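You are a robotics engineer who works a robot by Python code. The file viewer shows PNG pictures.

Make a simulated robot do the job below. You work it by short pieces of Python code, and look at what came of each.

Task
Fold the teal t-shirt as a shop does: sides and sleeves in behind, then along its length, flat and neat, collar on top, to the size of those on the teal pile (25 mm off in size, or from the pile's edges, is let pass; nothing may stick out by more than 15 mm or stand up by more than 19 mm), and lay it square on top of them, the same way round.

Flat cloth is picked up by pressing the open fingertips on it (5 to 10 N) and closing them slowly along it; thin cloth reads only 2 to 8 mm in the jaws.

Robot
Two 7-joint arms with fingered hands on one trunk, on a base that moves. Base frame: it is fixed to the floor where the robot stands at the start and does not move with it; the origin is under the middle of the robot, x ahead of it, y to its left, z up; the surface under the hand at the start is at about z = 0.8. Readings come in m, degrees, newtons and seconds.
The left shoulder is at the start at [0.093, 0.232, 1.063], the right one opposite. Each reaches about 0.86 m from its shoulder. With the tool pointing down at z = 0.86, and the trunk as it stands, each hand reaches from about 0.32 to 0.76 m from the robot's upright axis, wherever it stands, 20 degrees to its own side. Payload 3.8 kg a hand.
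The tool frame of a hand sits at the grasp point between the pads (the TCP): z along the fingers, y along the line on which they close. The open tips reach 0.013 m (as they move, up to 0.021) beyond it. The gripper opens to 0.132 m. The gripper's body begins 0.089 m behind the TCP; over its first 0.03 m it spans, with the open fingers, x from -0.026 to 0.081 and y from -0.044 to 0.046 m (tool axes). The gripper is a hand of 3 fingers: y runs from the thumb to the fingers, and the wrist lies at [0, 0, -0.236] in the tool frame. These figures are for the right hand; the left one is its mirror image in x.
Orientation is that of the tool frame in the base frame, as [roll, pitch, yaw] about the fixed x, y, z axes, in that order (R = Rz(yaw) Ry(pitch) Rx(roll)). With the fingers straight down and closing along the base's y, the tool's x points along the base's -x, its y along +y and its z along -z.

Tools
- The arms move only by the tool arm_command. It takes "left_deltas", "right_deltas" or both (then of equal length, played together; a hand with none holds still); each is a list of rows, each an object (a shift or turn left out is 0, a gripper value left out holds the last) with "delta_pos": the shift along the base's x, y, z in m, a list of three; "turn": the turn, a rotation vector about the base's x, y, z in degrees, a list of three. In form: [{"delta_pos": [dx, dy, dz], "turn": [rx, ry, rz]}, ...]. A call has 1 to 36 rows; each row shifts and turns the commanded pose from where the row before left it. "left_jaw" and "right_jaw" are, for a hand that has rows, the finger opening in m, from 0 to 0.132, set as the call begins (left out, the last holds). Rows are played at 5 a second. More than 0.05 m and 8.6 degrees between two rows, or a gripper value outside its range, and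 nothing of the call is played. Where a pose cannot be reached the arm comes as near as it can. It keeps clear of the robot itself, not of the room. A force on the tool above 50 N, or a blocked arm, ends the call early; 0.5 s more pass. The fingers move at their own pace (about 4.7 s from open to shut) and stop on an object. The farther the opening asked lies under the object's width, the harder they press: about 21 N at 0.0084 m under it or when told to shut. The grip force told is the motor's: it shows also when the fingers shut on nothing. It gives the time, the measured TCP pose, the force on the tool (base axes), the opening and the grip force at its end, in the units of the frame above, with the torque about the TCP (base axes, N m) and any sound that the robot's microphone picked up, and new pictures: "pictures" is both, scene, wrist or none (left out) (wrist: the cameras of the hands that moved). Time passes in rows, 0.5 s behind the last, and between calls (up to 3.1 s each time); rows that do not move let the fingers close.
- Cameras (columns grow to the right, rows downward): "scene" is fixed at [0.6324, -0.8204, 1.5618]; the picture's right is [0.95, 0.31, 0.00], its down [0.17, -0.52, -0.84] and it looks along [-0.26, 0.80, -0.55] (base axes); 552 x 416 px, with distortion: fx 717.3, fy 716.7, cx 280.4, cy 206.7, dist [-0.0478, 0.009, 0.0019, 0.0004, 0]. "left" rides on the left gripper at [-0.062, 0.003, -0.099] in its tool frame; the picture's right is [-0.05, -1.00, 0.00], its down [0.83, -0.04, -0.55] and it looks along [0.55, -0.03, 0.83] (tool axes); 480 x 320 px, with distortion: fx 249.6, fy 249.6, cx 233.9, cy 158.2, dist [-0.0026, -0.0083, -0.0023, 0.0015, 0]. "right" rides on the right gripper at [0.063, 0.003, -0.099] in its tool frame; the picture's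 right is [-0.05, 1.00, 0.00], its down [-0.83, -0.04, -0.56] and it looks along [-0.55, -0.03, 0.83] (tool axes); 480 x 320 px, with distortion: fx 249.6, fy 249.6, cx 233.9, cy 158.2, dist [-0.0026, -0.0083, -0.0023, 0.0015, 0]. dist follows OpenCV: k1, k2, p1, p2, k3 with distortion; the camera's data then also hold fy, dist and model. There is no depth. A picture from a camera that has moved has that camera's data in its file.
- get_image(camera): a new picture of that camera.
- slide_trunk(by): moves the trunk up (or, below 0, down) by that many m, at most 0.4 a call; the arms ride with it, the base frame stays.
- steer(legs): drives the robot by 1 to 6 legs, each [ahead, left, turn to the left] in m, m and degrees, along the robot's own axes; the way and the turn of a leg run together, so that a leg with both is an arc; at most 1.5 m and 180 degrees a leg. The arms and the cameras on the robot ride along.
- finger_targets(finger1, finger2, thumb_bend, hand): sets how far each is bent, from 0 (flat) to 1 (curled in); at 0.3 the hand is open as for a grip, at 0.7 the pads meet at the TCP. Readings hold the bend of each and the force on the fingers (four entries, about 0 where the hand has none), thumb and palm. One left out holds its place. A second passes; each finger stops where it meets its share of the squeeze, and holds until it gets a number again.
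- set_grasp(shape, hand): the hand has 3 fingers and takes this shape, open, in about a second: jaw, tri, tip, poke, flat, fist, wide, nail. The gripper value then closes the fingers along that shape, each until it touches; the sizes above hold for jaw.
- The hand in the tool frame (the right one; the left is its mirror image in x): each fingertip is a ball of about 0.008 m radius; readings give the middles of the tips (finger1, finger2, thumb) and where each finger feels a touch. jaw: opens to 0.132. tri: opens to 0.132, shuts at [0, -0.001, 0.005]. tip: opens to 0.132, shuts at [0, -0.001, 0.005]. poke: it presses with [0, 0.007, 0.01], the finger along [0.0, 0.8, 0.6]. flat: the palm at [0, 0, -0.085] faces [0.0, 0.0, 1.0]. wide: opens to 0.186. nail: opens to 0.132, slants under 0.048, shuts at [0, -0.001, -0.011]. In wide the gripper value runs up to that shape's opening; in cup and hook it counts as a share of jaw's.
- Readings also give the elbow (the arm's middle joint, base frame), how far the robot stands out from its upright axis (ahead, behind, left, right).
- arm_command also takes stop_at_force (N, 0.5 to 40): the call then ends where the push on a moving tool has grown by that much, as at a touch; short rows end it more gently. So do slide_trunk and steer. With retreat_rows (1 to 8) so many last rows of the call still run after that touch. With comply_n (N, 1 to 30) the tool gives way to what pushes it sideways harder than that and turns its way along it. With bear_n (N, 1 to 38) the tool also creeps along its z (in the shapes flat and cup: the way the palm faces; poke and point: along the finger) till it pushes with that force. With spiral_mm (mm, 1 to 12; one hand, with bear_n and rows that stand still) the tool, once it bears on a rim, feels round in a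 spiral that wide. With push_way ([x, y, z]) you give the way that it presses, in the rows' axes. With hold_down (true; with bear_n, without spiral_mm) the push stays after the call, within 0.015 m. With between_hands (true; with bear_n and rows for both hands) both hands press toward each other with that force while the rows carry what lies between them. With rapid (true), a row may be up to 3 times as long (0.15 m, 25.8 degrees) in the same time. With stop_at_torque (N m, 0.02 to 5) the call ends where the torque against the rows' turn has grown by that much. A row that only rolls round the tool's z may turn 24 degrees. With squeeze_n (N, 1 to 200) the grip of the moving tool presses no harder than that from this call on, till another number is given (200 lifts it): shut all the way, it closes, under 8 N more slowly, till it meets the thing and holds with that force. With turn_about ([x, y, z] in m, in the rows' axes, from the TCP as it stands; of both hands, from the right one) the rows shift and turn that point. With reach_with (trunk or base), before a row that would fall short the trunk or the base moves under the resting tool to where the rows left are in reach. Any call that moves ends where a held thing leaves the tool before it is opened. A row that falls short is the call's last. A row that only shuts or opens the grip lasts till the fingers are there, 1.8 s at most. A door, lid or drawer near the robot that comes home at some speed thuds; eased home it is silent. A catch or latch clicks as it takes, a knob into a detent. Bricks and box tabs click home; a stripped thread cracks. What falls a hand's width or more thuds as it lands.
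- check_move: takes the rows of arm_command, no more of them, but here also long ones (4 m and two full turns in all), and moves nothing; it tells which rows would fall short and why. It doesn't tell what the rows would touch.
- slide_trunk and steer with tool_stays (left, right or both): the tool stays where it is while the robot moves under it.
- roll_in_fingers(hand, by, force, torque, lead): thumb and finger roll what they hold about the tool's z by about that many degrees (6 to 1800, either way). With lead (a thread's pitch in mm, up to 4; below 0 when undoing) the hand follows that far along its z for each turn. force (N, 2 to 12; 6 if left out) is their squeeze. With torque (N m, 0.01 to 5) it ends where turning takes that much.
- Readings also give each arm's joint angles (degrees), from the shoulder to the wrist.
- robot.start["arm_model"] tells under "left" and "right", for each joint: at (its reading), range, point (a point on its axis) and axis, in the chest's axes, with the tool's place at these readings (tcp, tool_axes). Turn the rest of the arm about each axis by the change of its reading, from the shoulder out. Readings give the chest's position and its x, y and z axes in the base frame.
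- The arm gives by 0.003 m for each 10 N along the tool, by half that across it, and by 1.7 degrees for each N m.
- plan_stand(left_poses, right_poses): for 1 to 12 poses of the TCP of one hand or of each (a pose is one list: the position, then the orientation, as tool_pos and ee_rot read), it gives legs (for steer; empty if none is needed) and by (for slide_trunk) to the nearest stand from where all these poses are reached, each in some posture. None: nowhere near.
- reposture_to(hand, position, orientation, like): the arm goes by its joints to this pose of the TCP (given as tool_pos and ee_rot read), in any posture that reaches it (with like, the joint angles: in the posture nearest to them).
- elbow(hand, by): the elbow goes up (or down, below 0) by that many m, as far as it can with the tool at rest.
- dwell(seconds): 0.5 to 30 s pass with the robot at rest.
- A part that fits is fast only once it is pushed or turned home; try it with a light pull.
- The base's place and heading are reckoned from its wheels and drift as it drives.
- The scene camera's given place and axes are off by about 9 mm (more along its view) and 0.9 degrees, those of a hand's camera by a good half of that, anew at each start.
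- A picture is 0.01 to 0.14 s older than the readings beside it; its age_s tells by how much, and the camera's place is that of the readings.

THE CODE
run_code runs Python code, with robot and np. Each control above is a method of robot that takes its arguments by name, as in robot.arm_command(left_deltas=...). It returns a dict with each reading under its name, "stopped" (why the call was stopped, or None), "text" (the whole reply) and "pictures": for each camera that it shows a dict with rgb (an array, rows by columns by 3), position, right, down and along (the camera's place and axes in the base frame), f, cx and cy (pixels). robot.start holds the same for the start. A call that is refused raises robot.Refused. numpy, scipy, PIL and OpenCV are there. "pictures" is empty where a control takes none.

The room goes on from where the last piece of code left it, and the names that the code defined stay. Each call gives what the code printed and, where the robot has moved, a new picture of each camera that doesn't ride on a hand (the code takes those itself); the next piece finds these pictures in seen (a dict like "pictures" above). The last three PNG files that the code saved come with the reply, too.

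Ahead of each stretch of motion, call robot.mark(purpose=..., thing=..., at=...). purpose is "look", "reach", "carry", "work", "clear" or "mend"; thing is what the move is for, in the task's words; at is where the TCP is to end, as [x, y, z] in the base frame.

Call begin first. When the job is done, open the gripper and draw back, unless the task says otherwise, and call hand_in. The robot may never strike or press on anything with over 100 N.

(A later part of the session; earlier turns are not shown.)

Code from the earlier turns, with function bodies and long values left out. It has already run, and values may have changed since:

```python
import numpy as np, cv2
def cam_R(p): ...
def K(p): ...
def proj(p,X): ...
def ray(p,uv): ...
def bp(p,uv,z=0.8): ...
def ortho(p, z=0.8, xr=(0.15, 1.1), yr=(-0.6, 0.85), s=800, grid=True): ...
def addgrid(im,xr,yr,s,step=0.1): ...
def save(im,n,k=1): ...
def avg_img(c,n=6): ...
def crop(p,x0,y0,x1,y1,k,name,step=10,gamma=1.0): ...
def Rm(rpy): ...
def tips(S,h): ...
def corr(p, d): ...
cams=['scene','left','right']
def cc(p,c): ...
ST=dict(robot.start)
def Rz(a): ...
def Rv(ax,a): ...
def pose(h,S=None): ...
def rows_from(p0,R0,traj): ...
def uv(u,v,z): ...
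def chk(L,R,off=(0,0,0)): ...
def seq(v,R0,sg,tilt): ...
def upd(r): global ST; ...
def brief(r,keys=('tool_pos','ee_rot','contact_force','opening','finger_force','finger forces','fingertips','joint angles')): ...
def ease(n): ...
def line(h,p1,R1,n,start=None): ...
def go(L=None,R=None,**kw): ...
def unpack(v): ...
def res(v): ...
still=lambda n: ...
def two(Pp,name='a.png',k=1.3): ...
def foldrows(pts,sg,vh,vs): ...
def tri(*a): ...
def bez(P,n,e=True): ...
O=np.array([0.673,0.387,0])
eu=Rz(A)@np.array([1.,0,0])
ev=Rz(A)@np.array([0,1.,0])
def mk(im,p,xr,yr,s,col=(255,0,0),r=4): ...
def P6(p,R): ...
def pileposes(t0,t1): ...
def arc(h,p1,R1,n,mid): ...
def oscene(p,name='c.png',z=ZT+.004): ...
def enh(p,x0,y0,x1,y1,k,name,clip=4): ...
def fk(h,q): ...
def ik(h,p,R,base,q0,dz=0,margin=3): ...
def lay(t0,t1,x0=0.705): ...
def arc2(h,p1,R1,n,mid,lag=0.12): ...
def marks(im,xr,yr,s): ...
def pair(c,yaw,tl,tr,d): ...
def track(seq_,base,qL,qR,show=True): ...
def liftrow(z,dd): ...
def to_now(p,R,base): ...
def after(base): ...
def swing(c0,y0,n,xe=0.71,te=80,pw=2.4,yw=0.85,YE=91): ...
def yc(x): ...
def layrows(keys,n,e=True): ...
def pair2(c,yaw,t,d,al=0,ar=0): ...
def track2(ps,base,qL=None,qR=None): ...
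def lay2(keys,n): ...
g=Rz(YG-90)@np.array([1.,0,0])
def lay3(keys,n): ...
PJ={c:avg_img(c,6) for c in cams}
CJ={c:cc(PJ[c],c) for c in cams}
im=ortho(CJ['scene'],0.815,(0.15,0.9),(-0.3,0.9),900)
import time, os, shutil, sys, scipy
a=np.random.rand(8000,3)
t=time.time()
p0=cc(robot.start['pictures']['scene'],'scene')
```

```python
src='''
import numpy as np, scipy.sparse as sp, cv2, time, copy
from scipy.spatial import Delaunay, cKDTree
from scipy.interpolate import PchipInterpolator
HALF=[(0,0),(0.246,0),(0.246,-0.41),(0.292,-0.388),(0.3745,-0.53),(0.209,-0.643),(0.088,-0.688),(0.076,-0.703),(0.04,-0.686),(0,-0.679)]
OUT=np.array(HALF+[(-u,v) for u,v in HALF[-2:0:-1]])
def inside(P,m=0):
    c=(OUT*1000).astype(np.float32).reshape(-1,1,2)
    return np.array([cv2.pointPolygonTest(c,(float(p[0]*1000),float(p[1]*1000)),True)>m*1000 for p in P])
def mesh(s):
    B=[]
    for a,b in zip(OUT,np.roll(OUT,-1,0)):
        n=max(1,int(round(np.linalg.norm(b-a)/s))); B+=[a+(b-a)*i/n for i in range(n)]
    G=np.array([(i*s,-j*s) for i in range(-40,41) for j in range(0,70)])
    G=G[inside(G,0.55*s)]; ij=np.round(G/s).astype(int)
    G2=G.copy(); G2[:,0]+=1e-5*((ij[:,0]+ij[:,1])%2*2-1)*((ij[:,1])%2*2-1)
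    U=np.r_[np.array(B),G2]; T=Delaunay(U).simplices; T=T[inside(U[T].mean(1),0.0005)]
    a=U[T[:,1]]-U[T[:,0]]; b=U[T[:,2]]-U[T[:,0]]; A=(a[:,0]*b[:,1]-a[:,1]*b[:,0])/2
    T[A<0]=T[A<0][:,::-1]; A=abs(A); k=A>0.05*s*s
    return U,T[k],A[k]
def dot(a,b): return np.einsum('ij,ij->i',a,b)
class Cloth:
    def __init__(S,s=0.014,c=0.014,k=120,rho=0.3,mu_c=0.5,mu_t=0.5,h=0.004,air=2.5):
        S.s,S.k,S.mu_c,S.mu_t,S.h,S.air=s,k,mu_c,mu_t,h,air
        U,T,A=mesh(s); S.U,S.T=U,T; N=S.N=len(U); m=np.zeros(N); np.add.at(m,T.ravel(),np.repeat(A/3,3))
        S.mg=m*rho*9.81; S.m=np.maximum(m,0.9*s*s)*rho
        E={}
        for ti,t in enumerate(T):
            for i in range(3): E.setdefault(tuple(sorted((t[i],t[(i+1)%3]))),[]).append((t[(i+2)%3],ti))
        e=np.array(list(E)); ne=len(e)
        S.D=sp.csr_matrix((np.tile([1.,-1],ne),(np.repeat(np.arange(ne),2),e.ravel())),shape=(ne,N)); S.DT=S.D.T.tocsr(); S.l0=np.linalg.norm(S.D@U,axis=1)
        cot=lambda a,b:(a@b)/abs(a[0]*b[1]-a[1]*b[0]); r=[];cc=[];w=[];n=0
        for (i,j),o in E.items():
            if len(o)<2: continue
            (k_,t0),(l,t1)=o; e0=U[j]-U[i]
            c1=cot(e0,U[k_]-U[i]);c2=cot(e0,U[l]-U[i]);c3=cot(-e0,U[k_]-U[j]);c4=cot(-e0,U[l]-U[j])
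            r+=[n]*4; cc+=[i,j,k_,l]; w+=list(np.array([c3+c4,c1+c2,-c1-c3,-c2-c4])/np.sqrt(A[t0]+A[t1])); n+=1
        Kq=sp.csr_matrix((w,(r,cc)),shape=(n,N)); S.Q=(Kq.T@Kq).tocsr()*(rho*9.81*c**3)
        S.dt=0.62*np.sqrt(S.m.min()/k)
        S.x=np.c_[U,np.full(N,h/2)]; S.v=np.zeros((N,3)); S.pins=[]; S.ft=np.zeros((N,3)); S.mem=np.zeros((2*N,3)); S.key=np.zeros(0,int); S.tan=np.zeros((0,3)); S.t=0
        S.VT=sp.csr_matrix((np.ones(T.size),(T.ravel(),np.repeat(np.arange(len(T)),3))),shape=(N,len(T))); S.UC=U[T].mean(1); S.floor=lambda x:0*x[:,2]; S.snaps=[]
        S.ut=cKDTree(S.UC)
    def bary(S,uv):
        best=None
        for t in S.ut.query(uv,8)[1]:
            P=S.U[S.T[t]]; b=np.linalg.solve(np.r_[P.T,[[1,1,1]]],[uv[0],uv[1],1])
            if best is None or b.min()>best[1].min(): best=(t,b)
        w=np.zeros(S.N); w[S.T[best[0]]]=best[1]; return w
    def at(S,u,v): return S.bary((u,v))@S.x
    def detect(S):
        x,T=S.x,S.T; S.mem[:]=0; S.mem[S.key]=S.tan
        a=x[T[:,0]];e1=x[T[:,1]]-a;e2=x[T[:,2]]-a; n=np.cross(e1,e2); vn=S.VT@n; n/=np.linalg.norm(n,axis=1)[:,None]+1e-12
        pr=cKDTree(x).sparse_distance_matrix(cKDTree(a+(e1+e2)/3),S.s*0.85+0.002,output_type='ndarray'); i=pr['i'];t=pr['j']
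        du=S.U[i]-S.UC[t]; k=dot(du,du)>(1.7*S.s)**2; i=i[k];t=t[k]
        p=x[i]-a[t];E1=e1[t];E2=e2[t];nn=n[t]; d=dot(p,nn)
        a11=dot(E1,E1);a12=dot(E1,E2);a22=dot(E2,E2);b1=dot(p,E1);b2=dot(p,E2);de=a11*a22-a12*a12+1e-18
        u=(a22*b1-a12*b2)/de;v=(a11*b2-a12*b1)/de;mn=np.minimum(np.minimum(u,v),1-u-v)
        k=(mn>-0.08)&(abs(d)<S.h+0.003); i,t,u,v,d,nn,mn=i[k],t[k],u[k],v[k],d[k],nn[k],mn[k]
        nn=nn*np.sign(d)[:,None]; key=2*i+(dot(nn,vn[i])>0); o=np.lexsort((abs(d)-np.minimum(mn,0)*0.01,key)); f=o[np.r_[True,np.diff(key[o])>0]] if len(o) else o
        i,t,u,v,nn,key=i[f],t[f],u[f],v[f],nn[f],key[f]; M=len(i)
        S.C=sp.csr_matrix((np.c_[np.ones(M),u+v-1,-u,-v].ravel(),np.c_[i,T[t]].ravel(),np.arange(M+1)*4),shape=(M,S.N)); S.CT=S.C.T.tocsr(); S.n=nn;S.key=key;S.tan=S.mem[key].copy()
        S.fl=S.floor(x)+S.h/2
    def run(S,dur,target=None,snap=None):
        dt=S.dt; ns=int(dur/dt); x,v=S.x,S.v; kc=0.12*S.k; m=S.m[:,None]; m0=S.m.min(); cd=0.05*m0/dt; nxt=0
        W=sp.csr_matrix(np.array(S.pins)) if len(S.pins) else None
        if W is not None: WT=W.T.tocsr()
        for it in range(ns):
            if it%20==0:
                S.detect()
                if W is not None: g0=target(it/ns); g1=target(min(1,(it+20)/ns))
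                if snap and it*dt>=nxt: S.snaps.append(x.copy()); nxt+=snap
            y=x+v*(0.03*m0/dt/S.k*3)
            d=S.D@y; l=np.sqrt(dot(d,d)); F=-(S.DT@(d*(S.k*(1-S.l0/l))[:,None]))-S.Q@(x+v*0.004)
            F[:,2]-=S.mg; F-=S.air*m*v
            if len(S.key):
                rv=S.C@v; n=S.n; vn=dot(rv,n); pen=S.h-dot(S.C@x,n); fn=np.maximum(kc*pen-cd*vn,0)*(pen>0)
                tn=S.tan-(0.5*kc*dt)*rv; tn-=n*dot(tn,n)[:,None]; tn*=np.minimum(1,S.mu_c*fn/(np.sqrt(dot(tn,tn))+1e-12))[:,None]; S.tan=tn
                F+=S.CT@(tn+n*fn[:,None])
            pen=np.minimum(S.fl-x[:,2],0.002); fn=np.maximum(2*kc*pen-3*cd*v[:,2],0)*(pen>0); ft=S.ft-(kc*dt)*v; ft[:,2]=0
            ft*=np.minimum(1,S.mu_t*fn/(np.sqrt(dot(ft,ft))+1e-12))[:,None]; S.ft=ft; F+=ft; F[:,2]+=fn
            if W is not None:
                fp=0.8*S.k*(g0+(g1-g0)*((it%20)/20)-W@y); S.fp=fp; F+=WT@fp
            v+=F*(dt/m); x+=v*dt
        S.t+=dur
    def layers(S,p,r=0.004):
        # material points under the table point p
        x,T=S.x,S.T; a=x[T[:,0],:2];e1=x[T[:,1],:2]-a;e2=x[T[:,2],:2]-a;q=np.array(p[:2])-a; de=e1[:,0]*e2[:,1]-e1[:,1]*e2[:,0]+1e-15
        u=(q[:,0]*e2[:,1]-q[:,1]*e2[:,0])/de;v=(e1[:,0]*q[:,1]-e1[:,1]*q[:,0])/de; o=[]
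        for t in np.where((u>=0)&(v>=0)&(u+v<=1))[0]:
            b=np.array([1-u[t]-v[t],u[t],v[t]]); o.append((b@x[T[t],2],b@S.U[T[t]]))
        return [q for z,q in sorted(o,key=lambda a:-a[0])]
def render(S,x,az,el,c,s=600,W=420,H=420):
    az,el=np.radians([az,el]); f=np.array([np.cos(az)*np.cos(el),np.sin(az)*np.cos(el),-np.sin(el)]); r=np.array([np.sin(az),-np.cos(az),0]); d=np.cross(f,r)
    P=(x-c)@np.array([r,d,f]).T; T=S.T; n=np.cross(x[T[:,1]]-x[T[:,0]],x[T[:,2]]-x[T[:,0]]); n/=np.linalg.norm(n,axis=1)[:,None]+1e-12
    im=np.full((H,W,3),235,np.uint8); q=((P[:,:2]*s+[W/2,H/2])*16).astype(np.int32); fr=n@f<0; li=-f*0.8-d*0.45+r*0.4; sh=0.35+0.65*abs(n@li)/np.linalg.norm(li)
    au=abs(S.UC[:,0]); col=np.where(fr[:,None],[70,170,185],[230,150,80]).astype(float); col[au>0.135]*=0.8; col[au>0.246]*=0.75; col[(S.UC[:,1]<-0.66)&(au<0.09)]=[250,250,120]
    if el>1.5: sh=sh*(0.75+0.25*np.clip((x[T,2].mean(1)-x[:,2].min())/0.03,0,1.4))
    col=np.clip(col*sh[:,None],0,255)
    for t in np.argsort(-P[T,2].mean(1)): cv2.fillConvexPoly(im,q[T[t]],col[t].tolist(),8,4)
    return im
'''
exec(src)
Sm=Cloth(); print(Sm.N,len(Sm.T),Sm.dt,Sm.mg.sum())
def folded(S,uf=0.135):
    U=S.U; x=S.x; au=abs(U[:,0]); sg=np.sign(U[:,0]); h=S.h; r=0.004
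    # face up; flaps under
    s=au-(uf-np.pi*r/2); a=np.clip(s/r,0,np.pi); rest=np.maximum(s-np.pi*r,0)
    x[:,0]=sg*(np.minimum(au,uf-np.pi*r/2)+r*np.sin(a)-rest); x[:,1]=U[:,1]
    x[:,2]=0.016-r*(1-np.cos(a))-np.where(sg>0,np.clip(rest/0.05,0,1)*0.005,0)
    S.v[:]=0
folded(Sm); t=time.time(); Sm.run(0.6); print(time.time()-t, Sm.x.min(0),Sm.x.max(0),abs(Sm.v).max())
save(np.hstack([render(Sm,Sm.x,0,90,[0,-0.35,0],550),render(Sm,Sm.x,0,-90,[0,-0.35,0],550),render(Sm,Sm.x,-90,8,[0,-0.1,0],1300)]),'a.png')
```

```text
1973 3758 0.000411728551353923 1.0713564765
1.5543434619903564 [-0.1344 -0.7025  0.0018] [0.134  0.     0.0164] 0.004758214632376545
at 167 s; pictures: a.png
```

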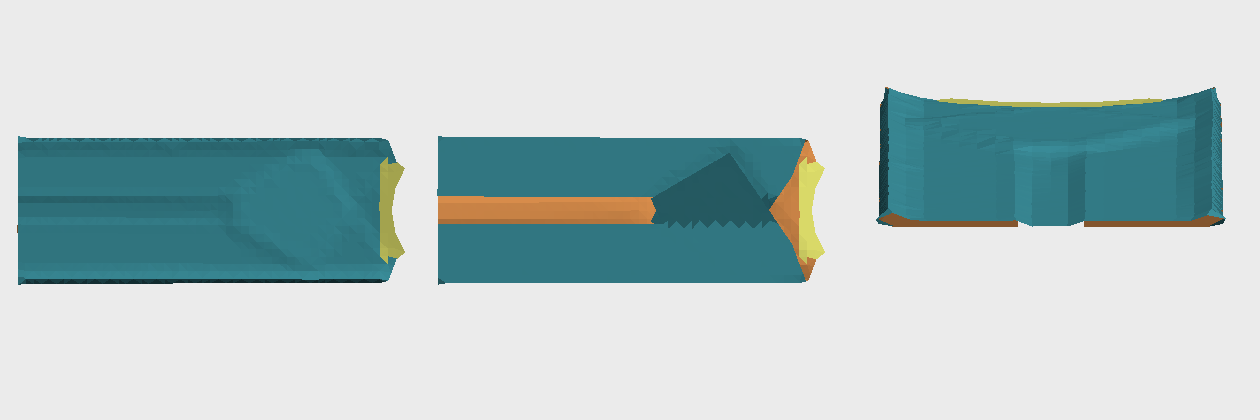

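```python
STRIP=copy.deepcopy(Sm)
def path(keys):
    keys=np.array(keys,float); s=np.r_[0,np.cumsum(np.linalg.norm(np.diff(keys,axis=0),axis=1))+1e-6*np.arange(1,len(keys))]; f=PchipInterpolator(s/s[-1],keys)
    return lambda t: f(0.5*t+0.5*t*t*(3-2*t))
def pinch(S,pts,nl=9):
    S.pins=[]; own=[]
    for j,ps_ in enumerate(pts):
        for p_ in ps_:
            for q in S.layers(p_)[:nl]: S.pins.append(S.bary(q)); own.append(j)
    return np.array(S.pins)@S.x, np.array(own)
def widths(S,ys):
    o=[]
    for y in ys:
        k=abs(S.x[:,1]-y)<0.008; o.append((round(S.x[k,0].min(),3),round(S.x[k,0].max(),3),round(S.x[k,2].max(),3)))
    return np.array(o)
def waist(d,st=0.002,hang=2.0,S0=None,vw=-0.333):
    S=copy.deepcopy(S0 or STRIP); xe=0.134
    P,own=pinch(S,[[(sg*(xe-d)+e,vw) for e in(-0.01,0,0.01)] for sg in(1,-1)]); sg=(1-2*own)[:,None]*np.array([1.,0,0])
    f=path([(0,0,0),(0,0,0.2),(0,0,0.385)]); S.run(3.0,lambda t:P+f(t)+sg*st*min(1,t*8)); P=P+sg*st
    S.run(hang,lambda t:P+f(1)); xh=S.x.copy()
    f2=path([(0,0,0.385),(0,0.01,0.35),(0,0.03,0.328),(0,0.064,0.305),(0,0.177,0.187),(0,0.287,0.067),(0,0.318,0.04),(0,0.34,0.02)]); S.run(3.5,lambda t:P+f2(t))
    S.pins=[]; S.run(0.7); return S,xh
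def show(S,xh):
    c=S.x.mean(0); ch=xh.mean(0)
    return np.hstack([render(S,xh,90,3,ch,750,360,360),render(S,xh,0,-88,ch,900,360,360),render(S,xh,0,3,ch,750,220,360),render(S,S.x,-90,90,c,800,360,360)])
t=time.time(); Sa,xa=waist(0.023); Sb,xb=waist(0.065); print(time.time()-t)
for S_ in(Sa,Sb): print(S_.x[:,1].min(),S_.x[:,1].max(),widths(S_,S_.x[:,1].max()-np.array([0.02,0.1,0.2,0.26,0.31])))
save(np.vstack([show(Sa,xa),show(Sb,xb)]),'a.png')
```

```text
46.03796172142029
-0.3452244938516492 0.027101857429148554 [[-0.128  0.14   0.051]
 [-0.163  0.157  0.06 ]
 [-0.182  0.176  0.057]
 [-0.188  0.17   0.048]
 [-0.168  0.175  0.051]]
-0.350429291137877 0.028770049549664337 [[-0.12   0.138  0.05 ]
 [-0.141  0.145  0.058]
 [-0.135  0.143  0.064]
 [-0.146  0.146  0.069]
 [-0.148  0.133  0.034]]
at 167 s; pictures: a.png
```

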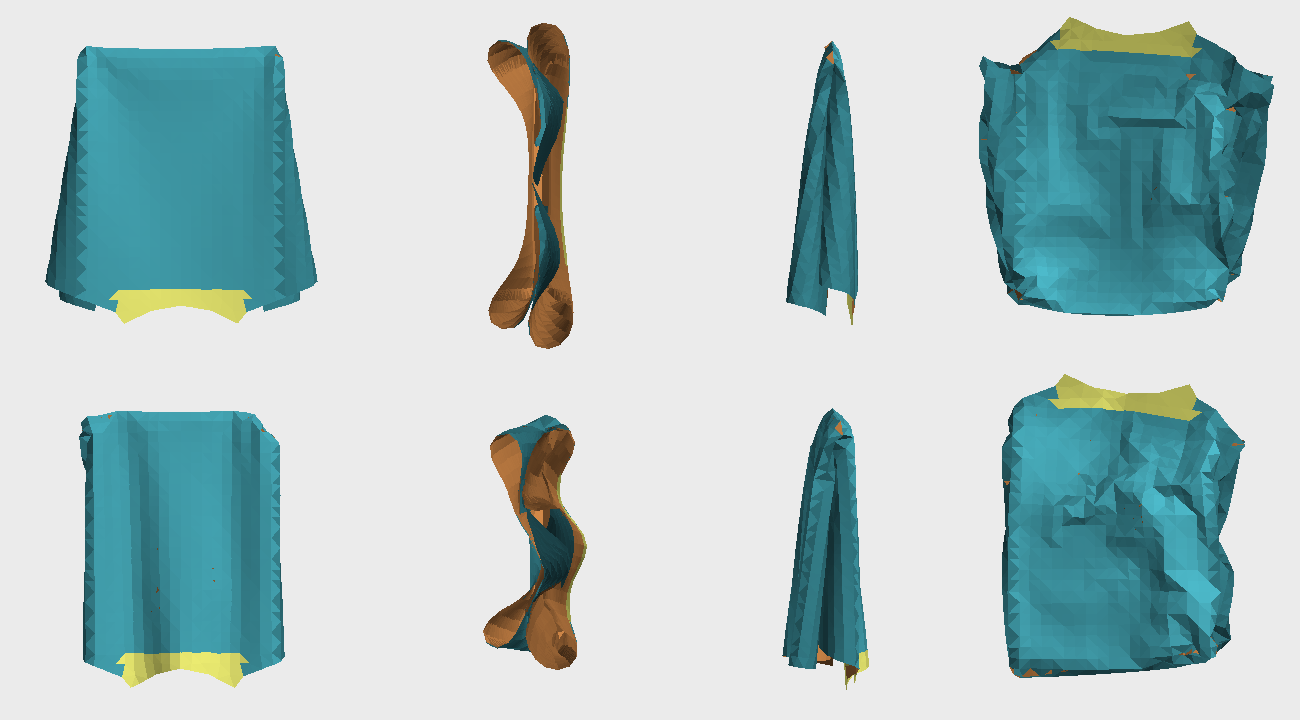

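```python
print(np.percentile(np.linalg.norm(Sa.v,axis=1),[50,90,99,100]),np.percentile(np.linalg.norm(Sb.v,axis=1),[50,90,99,100]),len(Sb.key))
def crossings(S,x=None):
    x=S.x if x is None else x; T=S.T; e=S.D.indices.reshape(-1,2); mid=x[e].mean(1)
    pr=cKDTree(mid).sparse_distance_matrix(cKDTree(x[T].mean(1)),S.s*1.3,output_type='ndarray'); i=pr['i'];t=pr['j']
    k=np.linalg.norm(S.U[e[i]].mean(1)-S.UC[t],axis=1)>1.5*S.s; i=i[k];t=t[k]
    o=x[e[i,0]];d=x[e[i,1]]-o;a=x[T[t,0]];e1=x[T[t,1]]-a;e2=x[T[t,2]]-a; h_=np.cross(d,e2); de=dot(e1,h_)+1e-20; s_=o-a; u=dot(s_,h_)/de; q=np.cross(s_,e1); v=dot(d,q)/de; tt=dot(e2,q)/de
    k=(u>0)&(v>0)&(u+v<1)&(tt>0)&(tt<1); return S.U[e[i[k]]].mean(1)
for S_,x_ in((STRIP,None),(Sa,xa),(Sa,None),(Sb,xb),(Sb,None)):
    c_=crossings(S_,x_); print(len(c_),c_[::max(1,len(c_)//8)].round(2).tolist())
```

```text
[0.0064 0.0336 0.1251 0.2754] [0.0113 0.0491 0.1301 0.2616] 1325
0 []
5 [[-0.15, -0.34], [-0.15, -0.34], [-0.13, -0.33], [0.15, -0.34], [0.13, -0.33]]
101 [[-0.09, 0.0], [0.19, -0.01], [0.24, -0.11], [-0.26, -0.41], [-0.16, -0.27], [-0.13, -0.28], [-0.16, -0.32], [-0.12, -0.31], [0.13, -0.32]]
23 [[-0.15, -0.32], [-0.15, -0.36], [-0.15, -0.34], [-0.16, -0.34], [-0.16, -0.33], [-0.15, -0.34], [-0.11, -0.34], [-0.18, -0.34], [0.12, -0.34], [0.12, -0.36], [0.16, -0.36], [0.16, -0.35]]
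148 [[-0.14, 0.0], [0.37, -0.53], [-0.16, -0.48], [-0.17, -0.47], [-0.32, -0.43], [-0.18, -0.34], [0.01, -0.2], [0.17, -0.3], [0.14, -0.3]]
at 167 s; pictures: none, as the robot has not moved
```

```python
old=src[src.index("        k=(mn>-0.08)"):src.index("        i,t,u,v,nn,key=i[f]")]
new='''        k=(mn>-0.6)&(abs(d)<S.h+0.003); i,t,u,v,mn,p,E1,E2,a11,a12,a22,b1,b2=[z[k] for z in (i,t,u,v,mn,p,E1,E2,a11,a12,a22,b1,b2)]
        s1=np.clip(b1/a11,0,1); s2=np.clip(b2/a22,0,1); s3=np.clip((b2-b1-a12+a11)/(a11-2*a12+a22),0,1); z=0*s1
        uu=np.array([u,s1,z,1-s3]); vv=np.array([v,z,s2,s3]); q=uu*uu*a11+2*uu*vv*a12+vv*vv*a22-2*uu*b1-2*vv*b2; q[0,mn<0]=9; j=q.argmin(0); ar=np.arange(len(j)); u=uu[j,ar]; v=vv[j,ar]
        nn=p-E1*u[:,None]-E2*v[:,None]; d=np.sqrt(dot(nn,nn))+1e-9; nn/=d[:,None]; k=d<S.h+0.003; i,t,u,v,d,nn=i[k],t[k],u[k],v[k],d[k],nn[k]
        key=2*i+(dot(nn,vn[i])>0); o=np.lexsort((d,key)); f=o[np.r_[True,np.diff(key[o])>0]] if len(o) else o
'''
src2=src.replace(old,new).replace("kc=0.12*S.k","kc=0.04*S.k").replace("cd=0.05*m0/dt","cd=0.06*m0/dt").replace("S.dt=0.62","S.dt=0.56").replace("h=0.004,air","h=0.0045,air").replace("2*kc*pen-3*cd","4*kc*pen-3*cd")
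exec(src2)
STRIP=Cloth(); folded(STRIP); STRIP.run(0.6)
t=time.time(); Sa,xa=waist(0.023); Sb,xb=waist(0.065); print(time.time()-t)
for S_ in(Sa,Sb): print(S_.x[:,1].min(),S_.x[:,1].max(),widths(S_,S_.x[:,1].max()-np.array([0.02,0.1,0.2,0.26,0.31])),np.percentile(np.linalg.norm(S_.v,axis=1),[50,90,99,100]),len(crossings(S_)))
save(np.vstack([show(Sa,xa),show(Sb,xb)]),'a.png')
```

```text
56.56435012817383
-0.34917333095490666 0.024421416304057763 [[-0.134  0.129  0.045]
 [-0.15   0.153  0.045]
 [-0.174  0.174  0.037]
 [-0.182  0.188  0.04 ]
 [-0.192  0.203  0.042]] [0.0026 0.0091 0.0243 0.2038] 192
-0.35691987219142984 0.025281473415186988 [[-0.137  0.14   0.032]
 [-0.149  0.14   0.027]
 [-0.148  0.143  0.034]
 [-0.151  0.14   0.035]
 [-0.146  0.14   0.043]] [0.0033 0.009  0.0251 0.0778] 81
at 167 s; pictures: a.png
```

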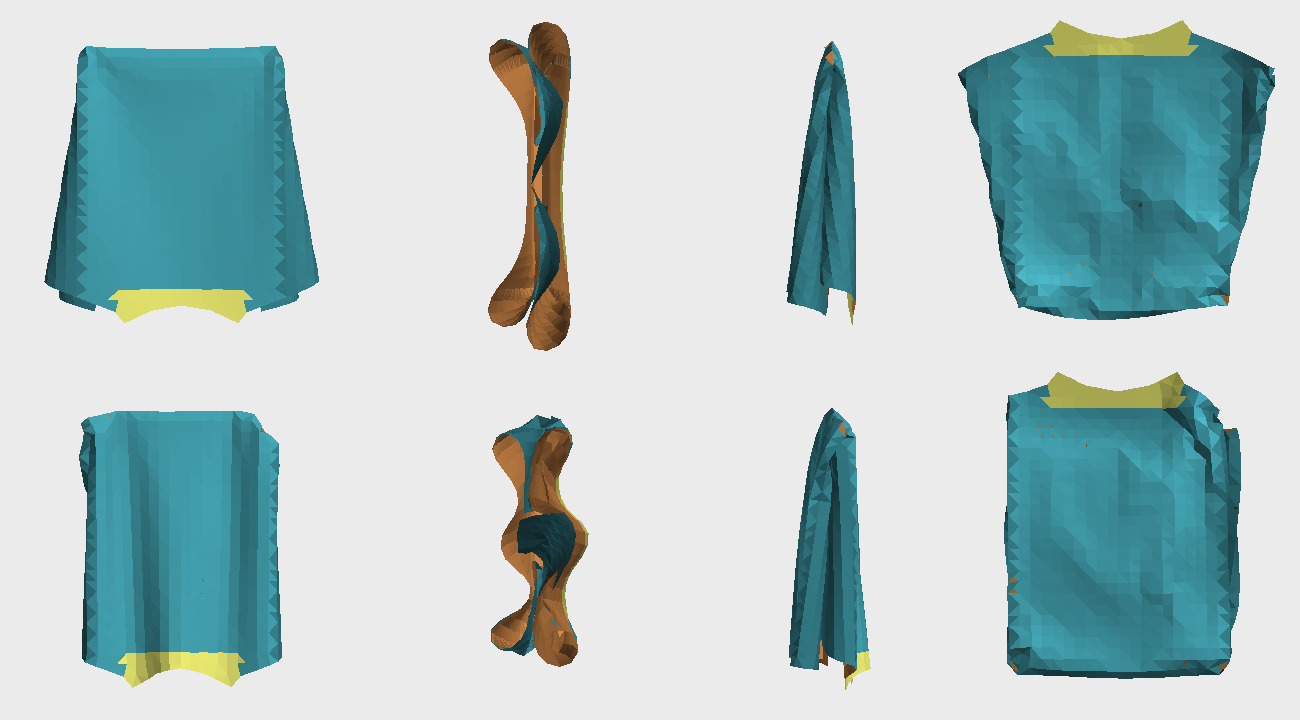

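```python
STRIP2=Cloth(c=0.019); folded(STRIP2); STRIP2.run(0.8); print(STRIP2.x.min(0),STRIP2.x.max(0))
out=[]; t=time.time(); RES={}
for d in (0.023,0.05,0.065,0.08):
    S_,x_=waist(d,S0=STRIP2,hang=1.5); RES[d]=(S_,x_); out.append(show(S_,x_))
    print(d,S_.x[:,1].min().round(3),S_.x[:,1].max().round(3),widths(S_,S_.x[:,1].max()-np.array([0.02,0.1,0.2,0.26,0.31])).tolist(),len(crossings(S_)),time.time()-t)
save(np.vstack(out),'a.png')
```

```text
[-0.1345 -0.7023  0.0019] [ 0.1339 -0.      0.0167]
0.023 -0.348 0.033 [[-0.139, 0.127, 0.056], [-0.155, 0.152, 0.041], [-0.178, 0.18, 0.037], [-0.192, 0.181, 0.034], [-0.202, 0.192, 0.034]] 115 26.85699224472046
0.05 -0.347 0.033 [[-0.135, 0.127, 0.045], [-0.138, 0.139, 0.04], [-0.152, 0.155, 0.033], [-0.161, 0.157, 0.035], [-0.164, 0.163, 0.034]] 26 54.63544988632202
0.065 -0.359 0.02 [[-0.137, 0.128, 0.05], [-0.138, 0.139, 0.032], [-0.151, 0.149, 0.032], [-0.15, 0.147, 0.035], [-0.149, 0.143, 0.034]] 149 83.37893962860107
0.08 -0.346 0.017 [[-0.135, 0.139, 0.032], [-0.14, 0.14, 0.035], [-0.145, 0.138, 0.049], [-0.152, 0.146, 0.047], [-0.154, 0.157, 0.019]] 234 111.43971157073975
at 167 s; pictures: a.png
```

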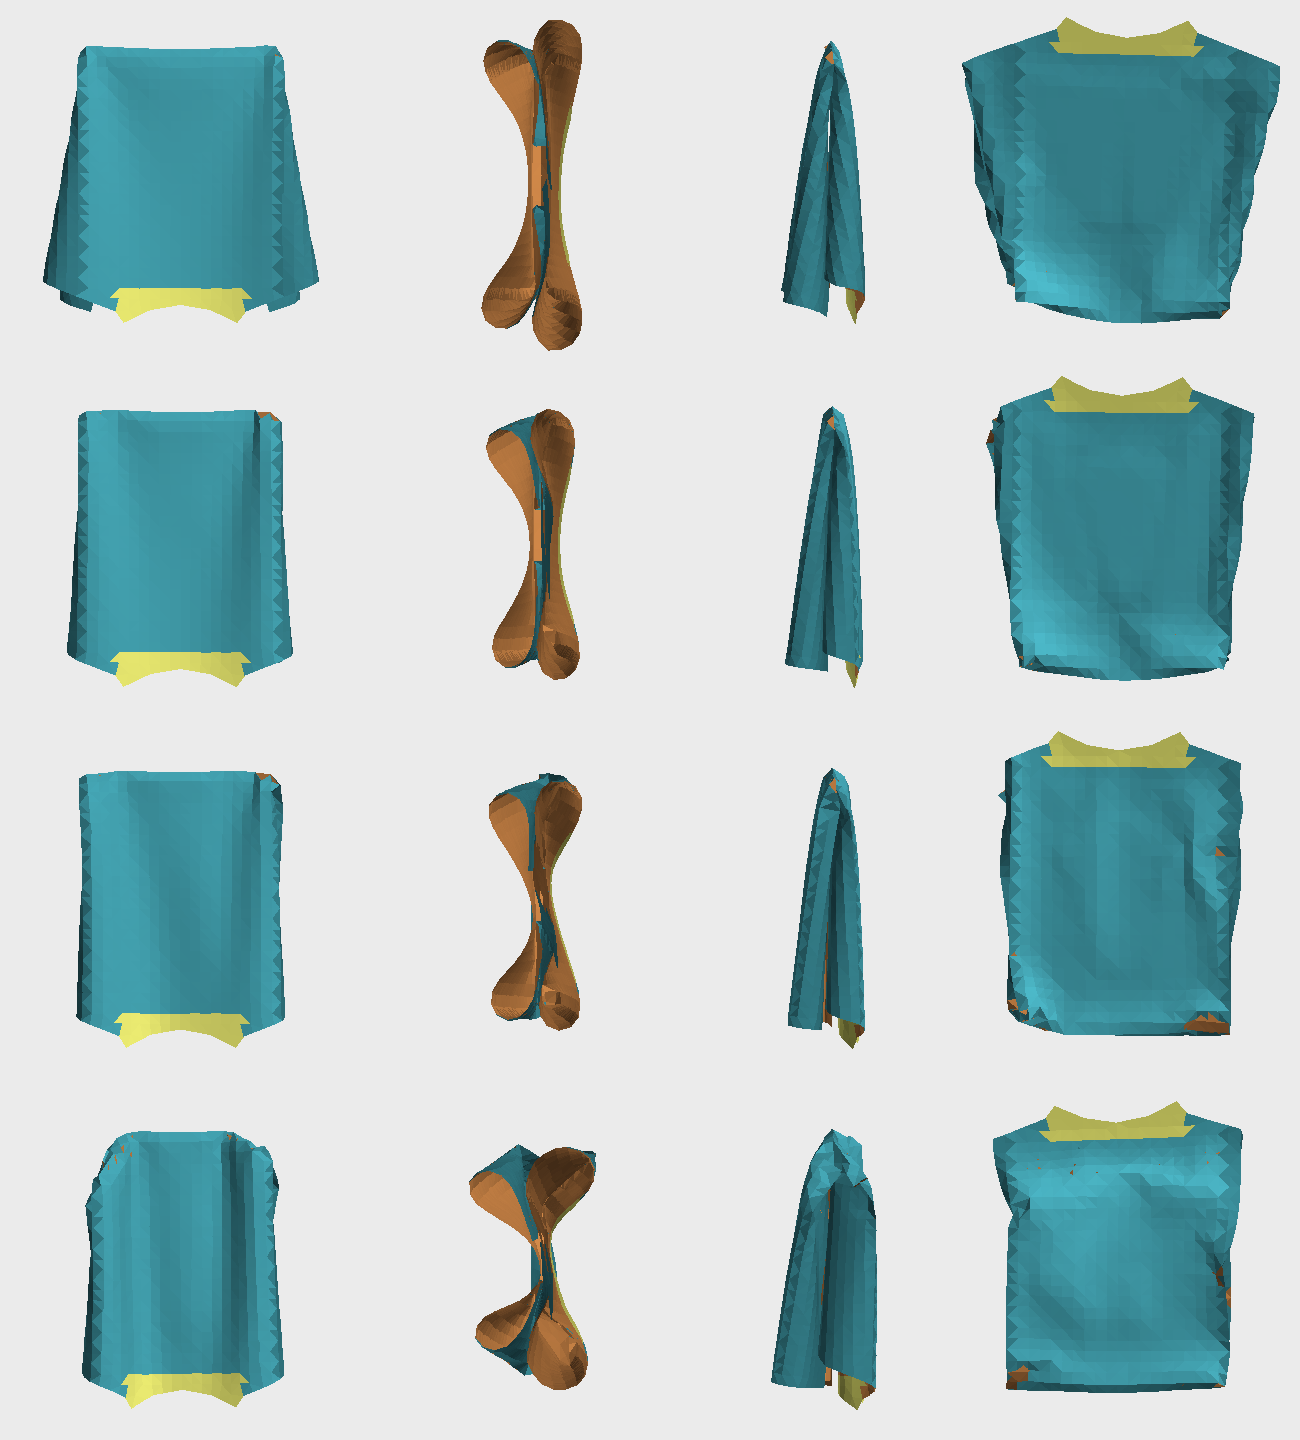

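```python
def optH(d,S0):
    S=copy.deepcopy(S0); xe=0.134
    P,own=pinch(S,[[(sg*(xe-d)+e,-0.635) for e in(-0.01,0,0.01)] for sg in(1,-1)]); sg=(1-2*own)[:,None]*np.array([1.,0,0]); st=0.002
    f=path([(0,0,0),(0,0.2,0.3),(0,0.55,0.62),(0,0.6,0.68)]); S.run(4.0,lambda t:P+f(t)+sg*st*min(1,t*8)); P=P+sg*st
    S.run(1.5,lambda t:P+f(1)); xh=S.x.copy()
    f2=path([(0,0.6,0.68),(0,0.61,0.62),(0,0.93,0.31)]); S.run(3,lambda t:P+f2(t))
    f2=path([(0,0.93,0.31),(0,0.78,0.26),(0,0.67,0.15),(0,0.62,0.02)]); S.run(3,lambda t:P+f2(t))
    S.pins=[]; S.run(0.7); return S,xh
out=[]; t=time.time()
for d,S0 in((0.055,STRIP2),(0.055,STRIP)):
    S_,x_=optH(d,S0); ch=x_.mean(0)
    out.append(np.hstack([render(S_,x_,-90,3,ch,480,360,360),render(S_,x_,0,-88,ch,900,360,360),render(S_,x_,0,3,ch,480,220,360),render(S_,S_.x,-90,90,S_.x.mean(0),800,360,360)]))
    print(d,S_.x[:,1].min().round(3),S_.x[:,1].max().round(3),widths(S_,S_.x[:,1].max()-np.array([0.02,0.1,0.2,0.26,0.3])).tolist(),len(crossings(S_)),time.time()-t)
save(np.vstack(out),'a.png')
```

```text
0.055 -0.086 0.229 [[-0.151, 0.135, 0.07], [-0.141, 0.138, 0.067], [-0.141, 0.138, 0.058], [-0.134, 0.133, 0.044], [-0.109, 0.117, 0.036]] 216 34.93172025680542
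0.055 -0.07 0.236 [[-0.151, 0.138, 0.03], [-0.149, 0.144, 0.048], [-0.138, 0.138, 0.067], [-0.129, 0.127, 0.046], [-0.077, 0.104, 0.015]] 583 69.69369530677795
at 167 s; pictures: a.png
```

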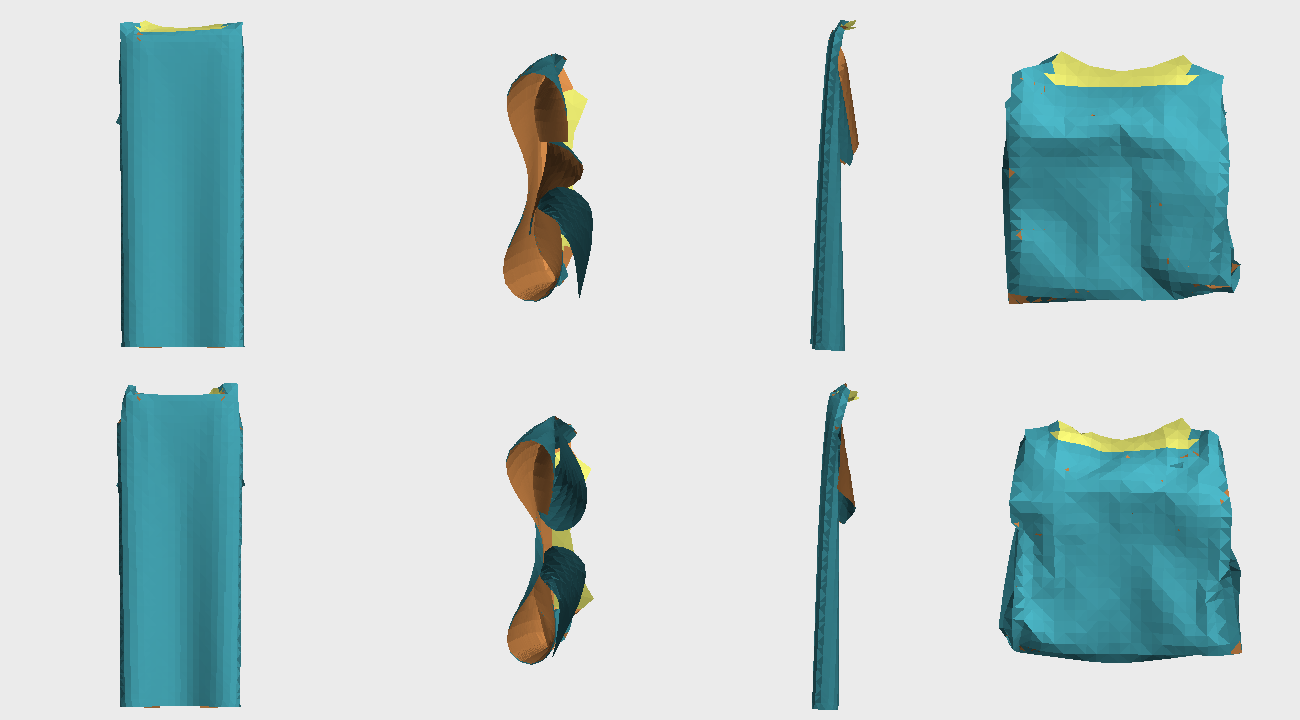

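```python
def hangnear(c,st=0.003):
    S=Cloth(c=c); U=S.U; uf=0.13; r=0.004
    s=U[:,0]-uf; a=np.clip(s/r,-np.pi/2,np.pi/2); rest=np.maximum(abs(s)-np.pi/2*r,0)
    S.x[:,0]=-r*np.sin(a)-np.sign(s)*rest*0.05; S.x[:,2]=0.54+r*np.cos(a)-rest*0.99875   # body on +x, flap on -x
    S.pins=[S.bary((uf,v0+e)) for v0 in(-0.03,-0.645) for e in(-0.01,0,0.01)]; P=np.array(S.pins)@S.x; sg=np.repeat([1.,-1],3)[:,None]*np.array([0,1.,0])
    S.run(2.0,lambda t:P+sg*st*min(1,t*8)); return S,P+sg*st
def zlay(S0,P,zr=0.262,xr_=0.255,xe=-0.02):
    S=copy.deepcopy(S0); z0=P[:,2].mean(); sn=[S.x.copy()]
    f=path([(0,0,0),(0.02,0,0.51-z0),(xr_-0.02,0,zr+0.02-z0),(xr_,0,zr-z0)]); S.run(2.5,lambda t:P+f(t)); sn.append(S.x.copy())
    f=path([(xr_,0,zr-z0),(xr_-0.06,0,zr-0.035-z0),(xe+0.06,0,0.07-z0),(xe,0,0.025-z0)]); S.run(2.5,lambda t:P+f(t)); sn.append(S.x.copy())
    S.pins=[]; S.run(0.6); return S,sn
def showz(S,sn):
    return np.hstack([render(S,sn[0],90,3,sn[0].mean(0),500,200,400),render(S,sn[1],60,25,sn[1].mean(0),500,400,400),render(S,S.x,90,90,S.x.mean(0),520,260,400),render(S,S.x,90,-90,S.x.mean(0),520,260,400)])
out=[]; t=time.time(); HN={}
for c_ in(0.019,0.014):
    HN[c_]=hangnear(c_); S_,sn=zlay(*HN[c_]); out.append(showz(S_,sn)); RES['z',c_]=S_
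    print(widths(S_,[-0.01,-0.17,-0.33,-0.5,-0.64]).tolist(),time.time()-t,np.round(S_.fp.reshape(2,3,3).sum(1),2))
save(np.vstack(out),'a.png')
```

```text
[[-0.024, 0.23, 0.017], [-0.021, 0.229, 0.016], [-0.024, 0.225, 0.014], [-0.026, 0.218, 0.016], [-0.025, 0.213, 0.017]] 19.561518907546997 [[-0.09  0.23  0.07]
 [-0.08 -0.16  0.06]]
[[-0.019, 0.232, 0.016], [-0.021, 0.23, 0.014], [-0.023, 0.226, 0.01], [-0.025, 0.221, 0.017], [-0.024, 0.218, 0.015]] 43.25079083442688 [[-0.17  0.23  0.09]
 [-0.12 -0.22  0.08]]
at 167 s; pictures: a.png
```

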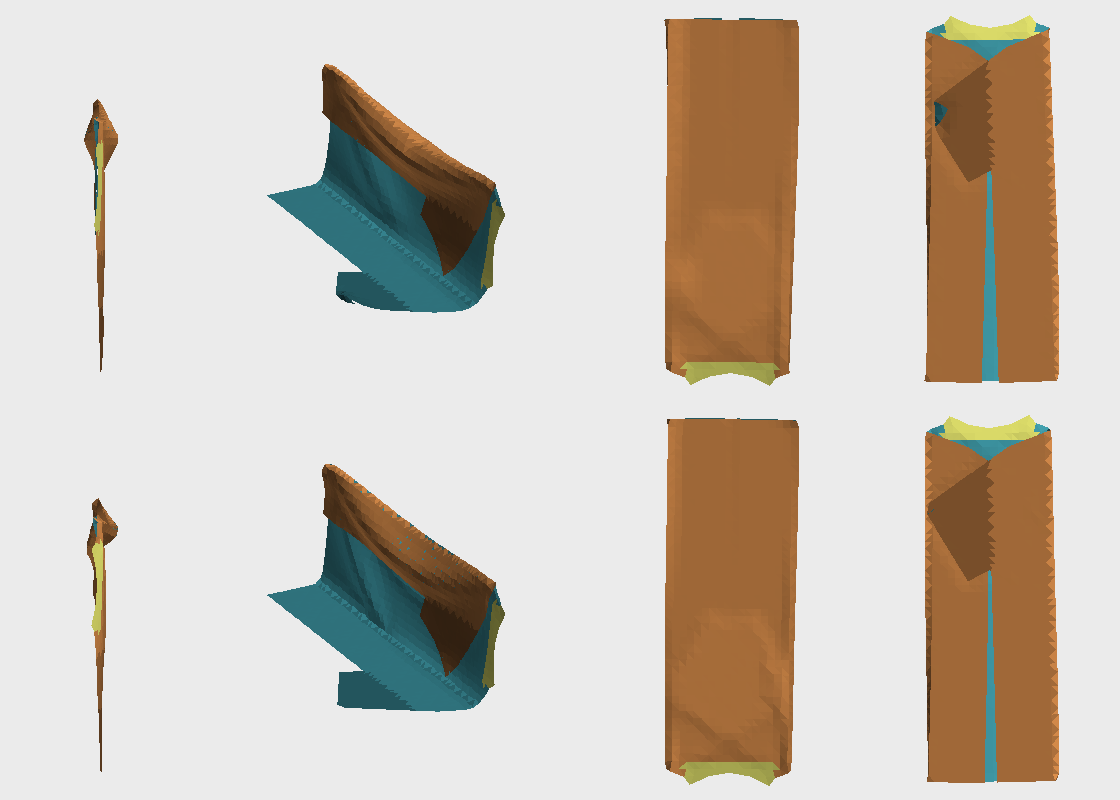

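```python
PS=avg_img('scene',24)
enh(PS,280,190,430,335,8,'a.png',3)
enh(PS,380,160,520,335,7,'b.png',3)
crop(PS,330,250,480,335,8,'c.png',gamma=0.6)
```

```text
at 167 s; pictures: a.png, b.png, c.png
```

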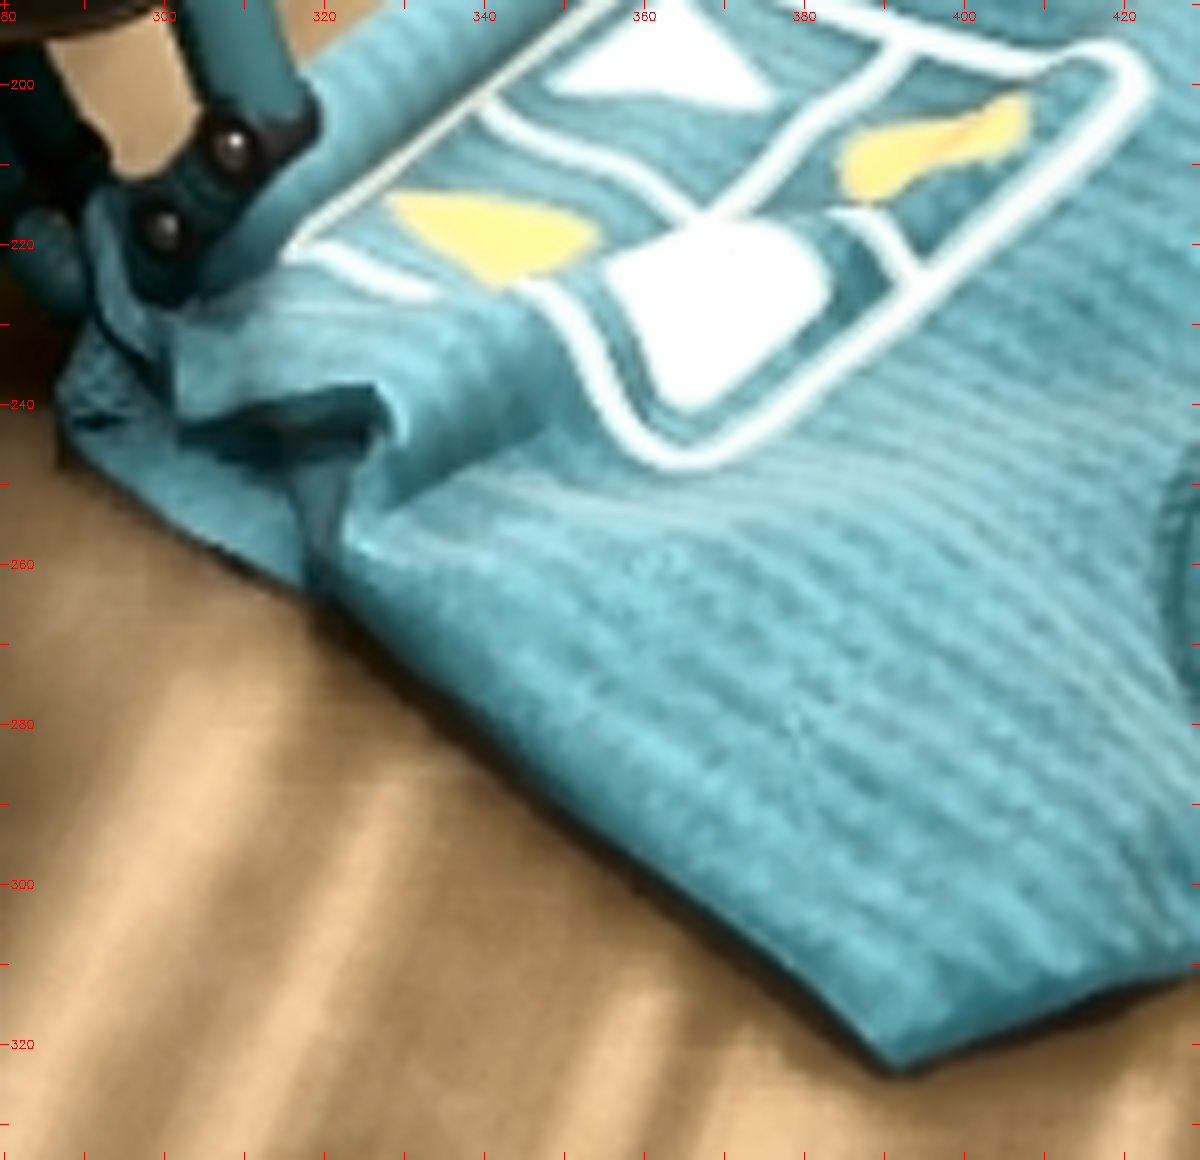

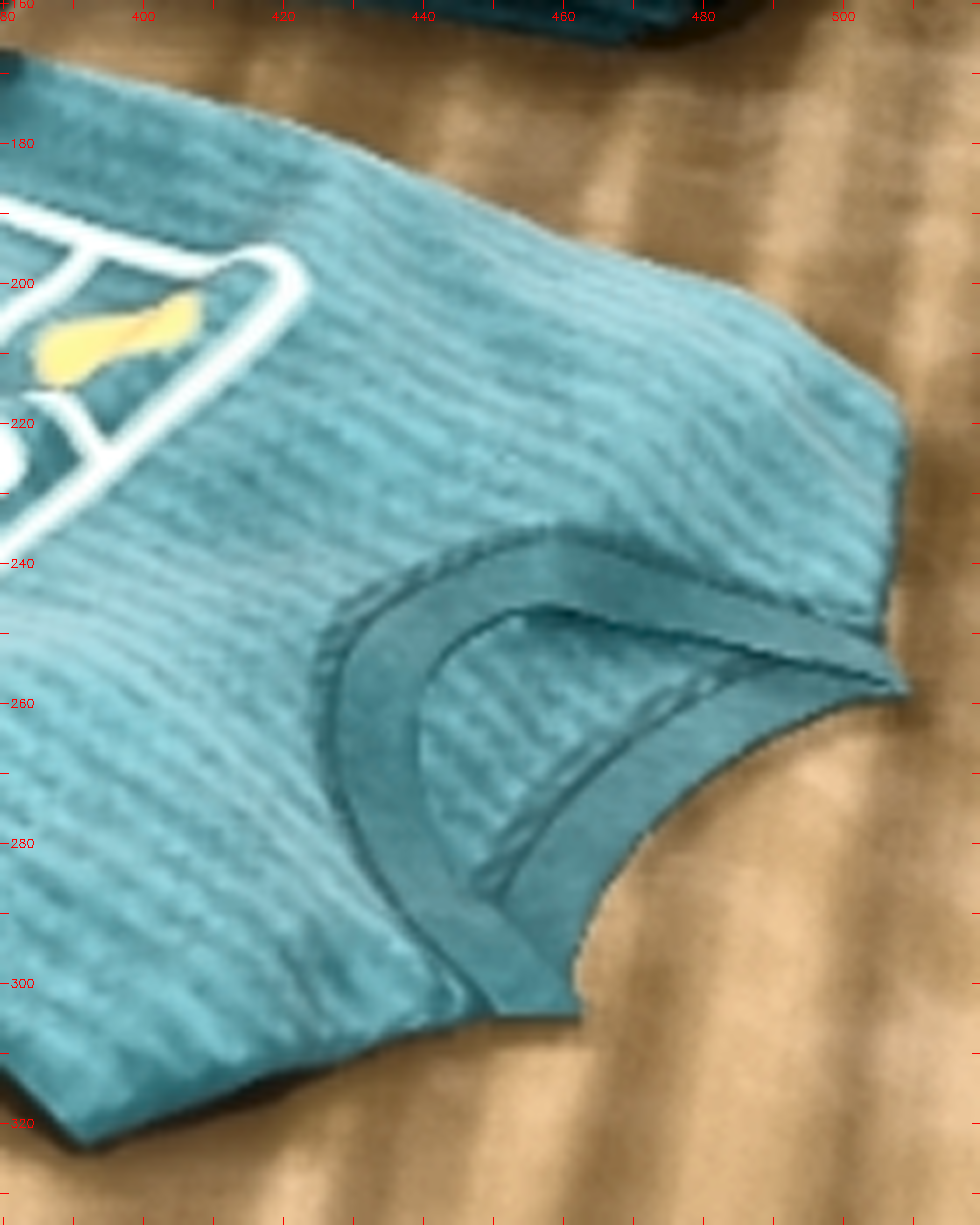

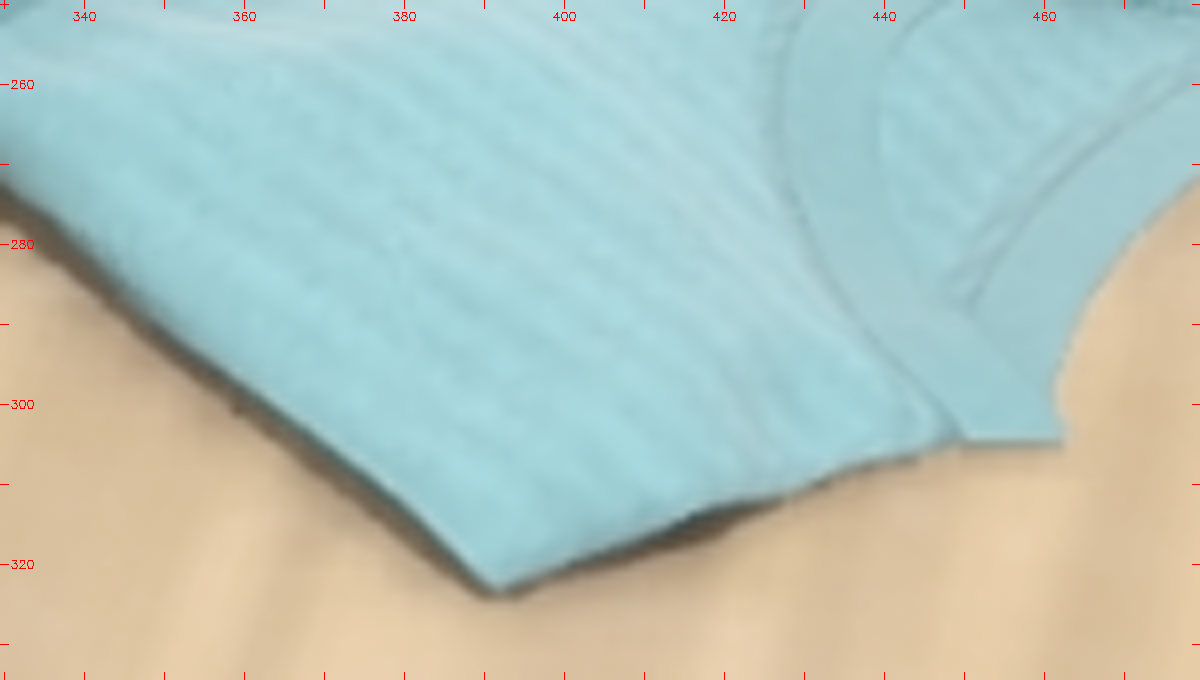

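```python
CS=cc(PS,'scene')
print(bp(CS,[(287,246),(318,264),(391,324),(420,316),(428,311),(360,300),(450,305),(462,305)],0.808).round(3))
def place(S0,W,g):
    S=copy.deepcopy(S0); gl_=np.array([-g[1],g[0],0]); M=np.array([gl_,-np.array([g[0],g[1],0]),[0,0,1]])
    S.x=(S.x-[0,S.x[:,1].max(),0])@M+[W[0],W[1],0]; S.v[:]=0; S.ft[:]=0; S.tan=S.tan*0; return S
def scene_view(S,x,c=(0.5,0.12,0.15),s=420,W=400,H=400): return render(S,x,108,33,np.array(c),s,W,H)
def top_view(S,x,c=(0.5,0.12,0),s=420,W=400,H=400): return render(S,x,0,90,np.array(c),s,W,H)
PK=place(RES[0.023][0],(0.345,0.262),g)
print(PK.at(-0.175,-0.635),PK.at(-0.15,-0.025),PK.at(-0.135,-0.33))
def simY(S0,peel,Lk,Rk):
    S=copy.deepcopy(S0); S.snaps=[]
    S.pins=[S.bary(q) for q in((-0.175,-0.635),(-0.2,-0.63))]; P=np.array(S.pins)@S.x; pr=P.mean(0); oR=(P-pr)*0.5
    f=path([pr]+peel); S.run(2.5,lambda t:f(t)+oR); S.run(0.5,lambda t:f(1)+oR); S.snaps.append(S.x.copy())
    S.pins+=[S.bary(q) for q in((-0.14,-0.025),(-0.16,-0.025))]; P=np.array(S.pins[2:])@S.x; pl=P.mean(0); oL=(P-pl)*0.5
    fl=PchipInterpolator(np.linspace(0,1,len(Lk)+1),np.array([pl]+Lk)); fr=PchipInterpolator(np.linspace(0,1,len(Rk)+1),np.array([f(1)]+Rk))
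    S.run(5,lambda t:np.r_[fr(t)+oR,fl(t)+oL],snap=1.25); S.run(0.6,lambda t:np.r_[fr(1)+oR,fl(1)+oL]); S.snaps.append(S.x.copy()); S.snaps.pop(1); return S,np.r_[fr(1)+oR,fl(1)+oL]
t=time.time()
SY,PY=simY(PK,[(0.52,-0.04,0.12),(0.42,-0.05,0.24),(0.36,-0.06,0.25)],[(0.62,0.06,0.16),(0.68,0.22,0.36),(0.70,0.38,0.52),(0.70,0.43,0.58)],[(0.38,-0.10,0.33),(0.46,-0.16,0.44),(0.62,-0.17,0.54),(0.70,-0.17,0.58)])
print(time.time()-t,len(crossings(SY)))
save(np.vstack([np.hstack([scene_view(SY,x,(0.5,0.12,0.25),330,300,330) for x in SY.snaps]),np.hstack([top_view(SY,x,s=330,W=300,H=300) for x in SY.snaps])]),'a.png')
```

```text
[[ 0.342  0.11   0.808]
 [ 0.406  0.079  0.808]
 [ 0.549 -0.024  0.808]
 [ 0.588  0.008  0.808]
 [ 0.598  0.023  0.808]
 [ 0.493  0.014  0.808]
 [ 0.629  0.047  0.808]
 [ 0.647  0.053  0.808]]
[ 0.5779 -0.0098  0.0323] [0.5676 0.0247 0.002 ] [0.3176 0.1296 0.0234]
23.591647148132324 24
at 167 s; pictures: a.png
```

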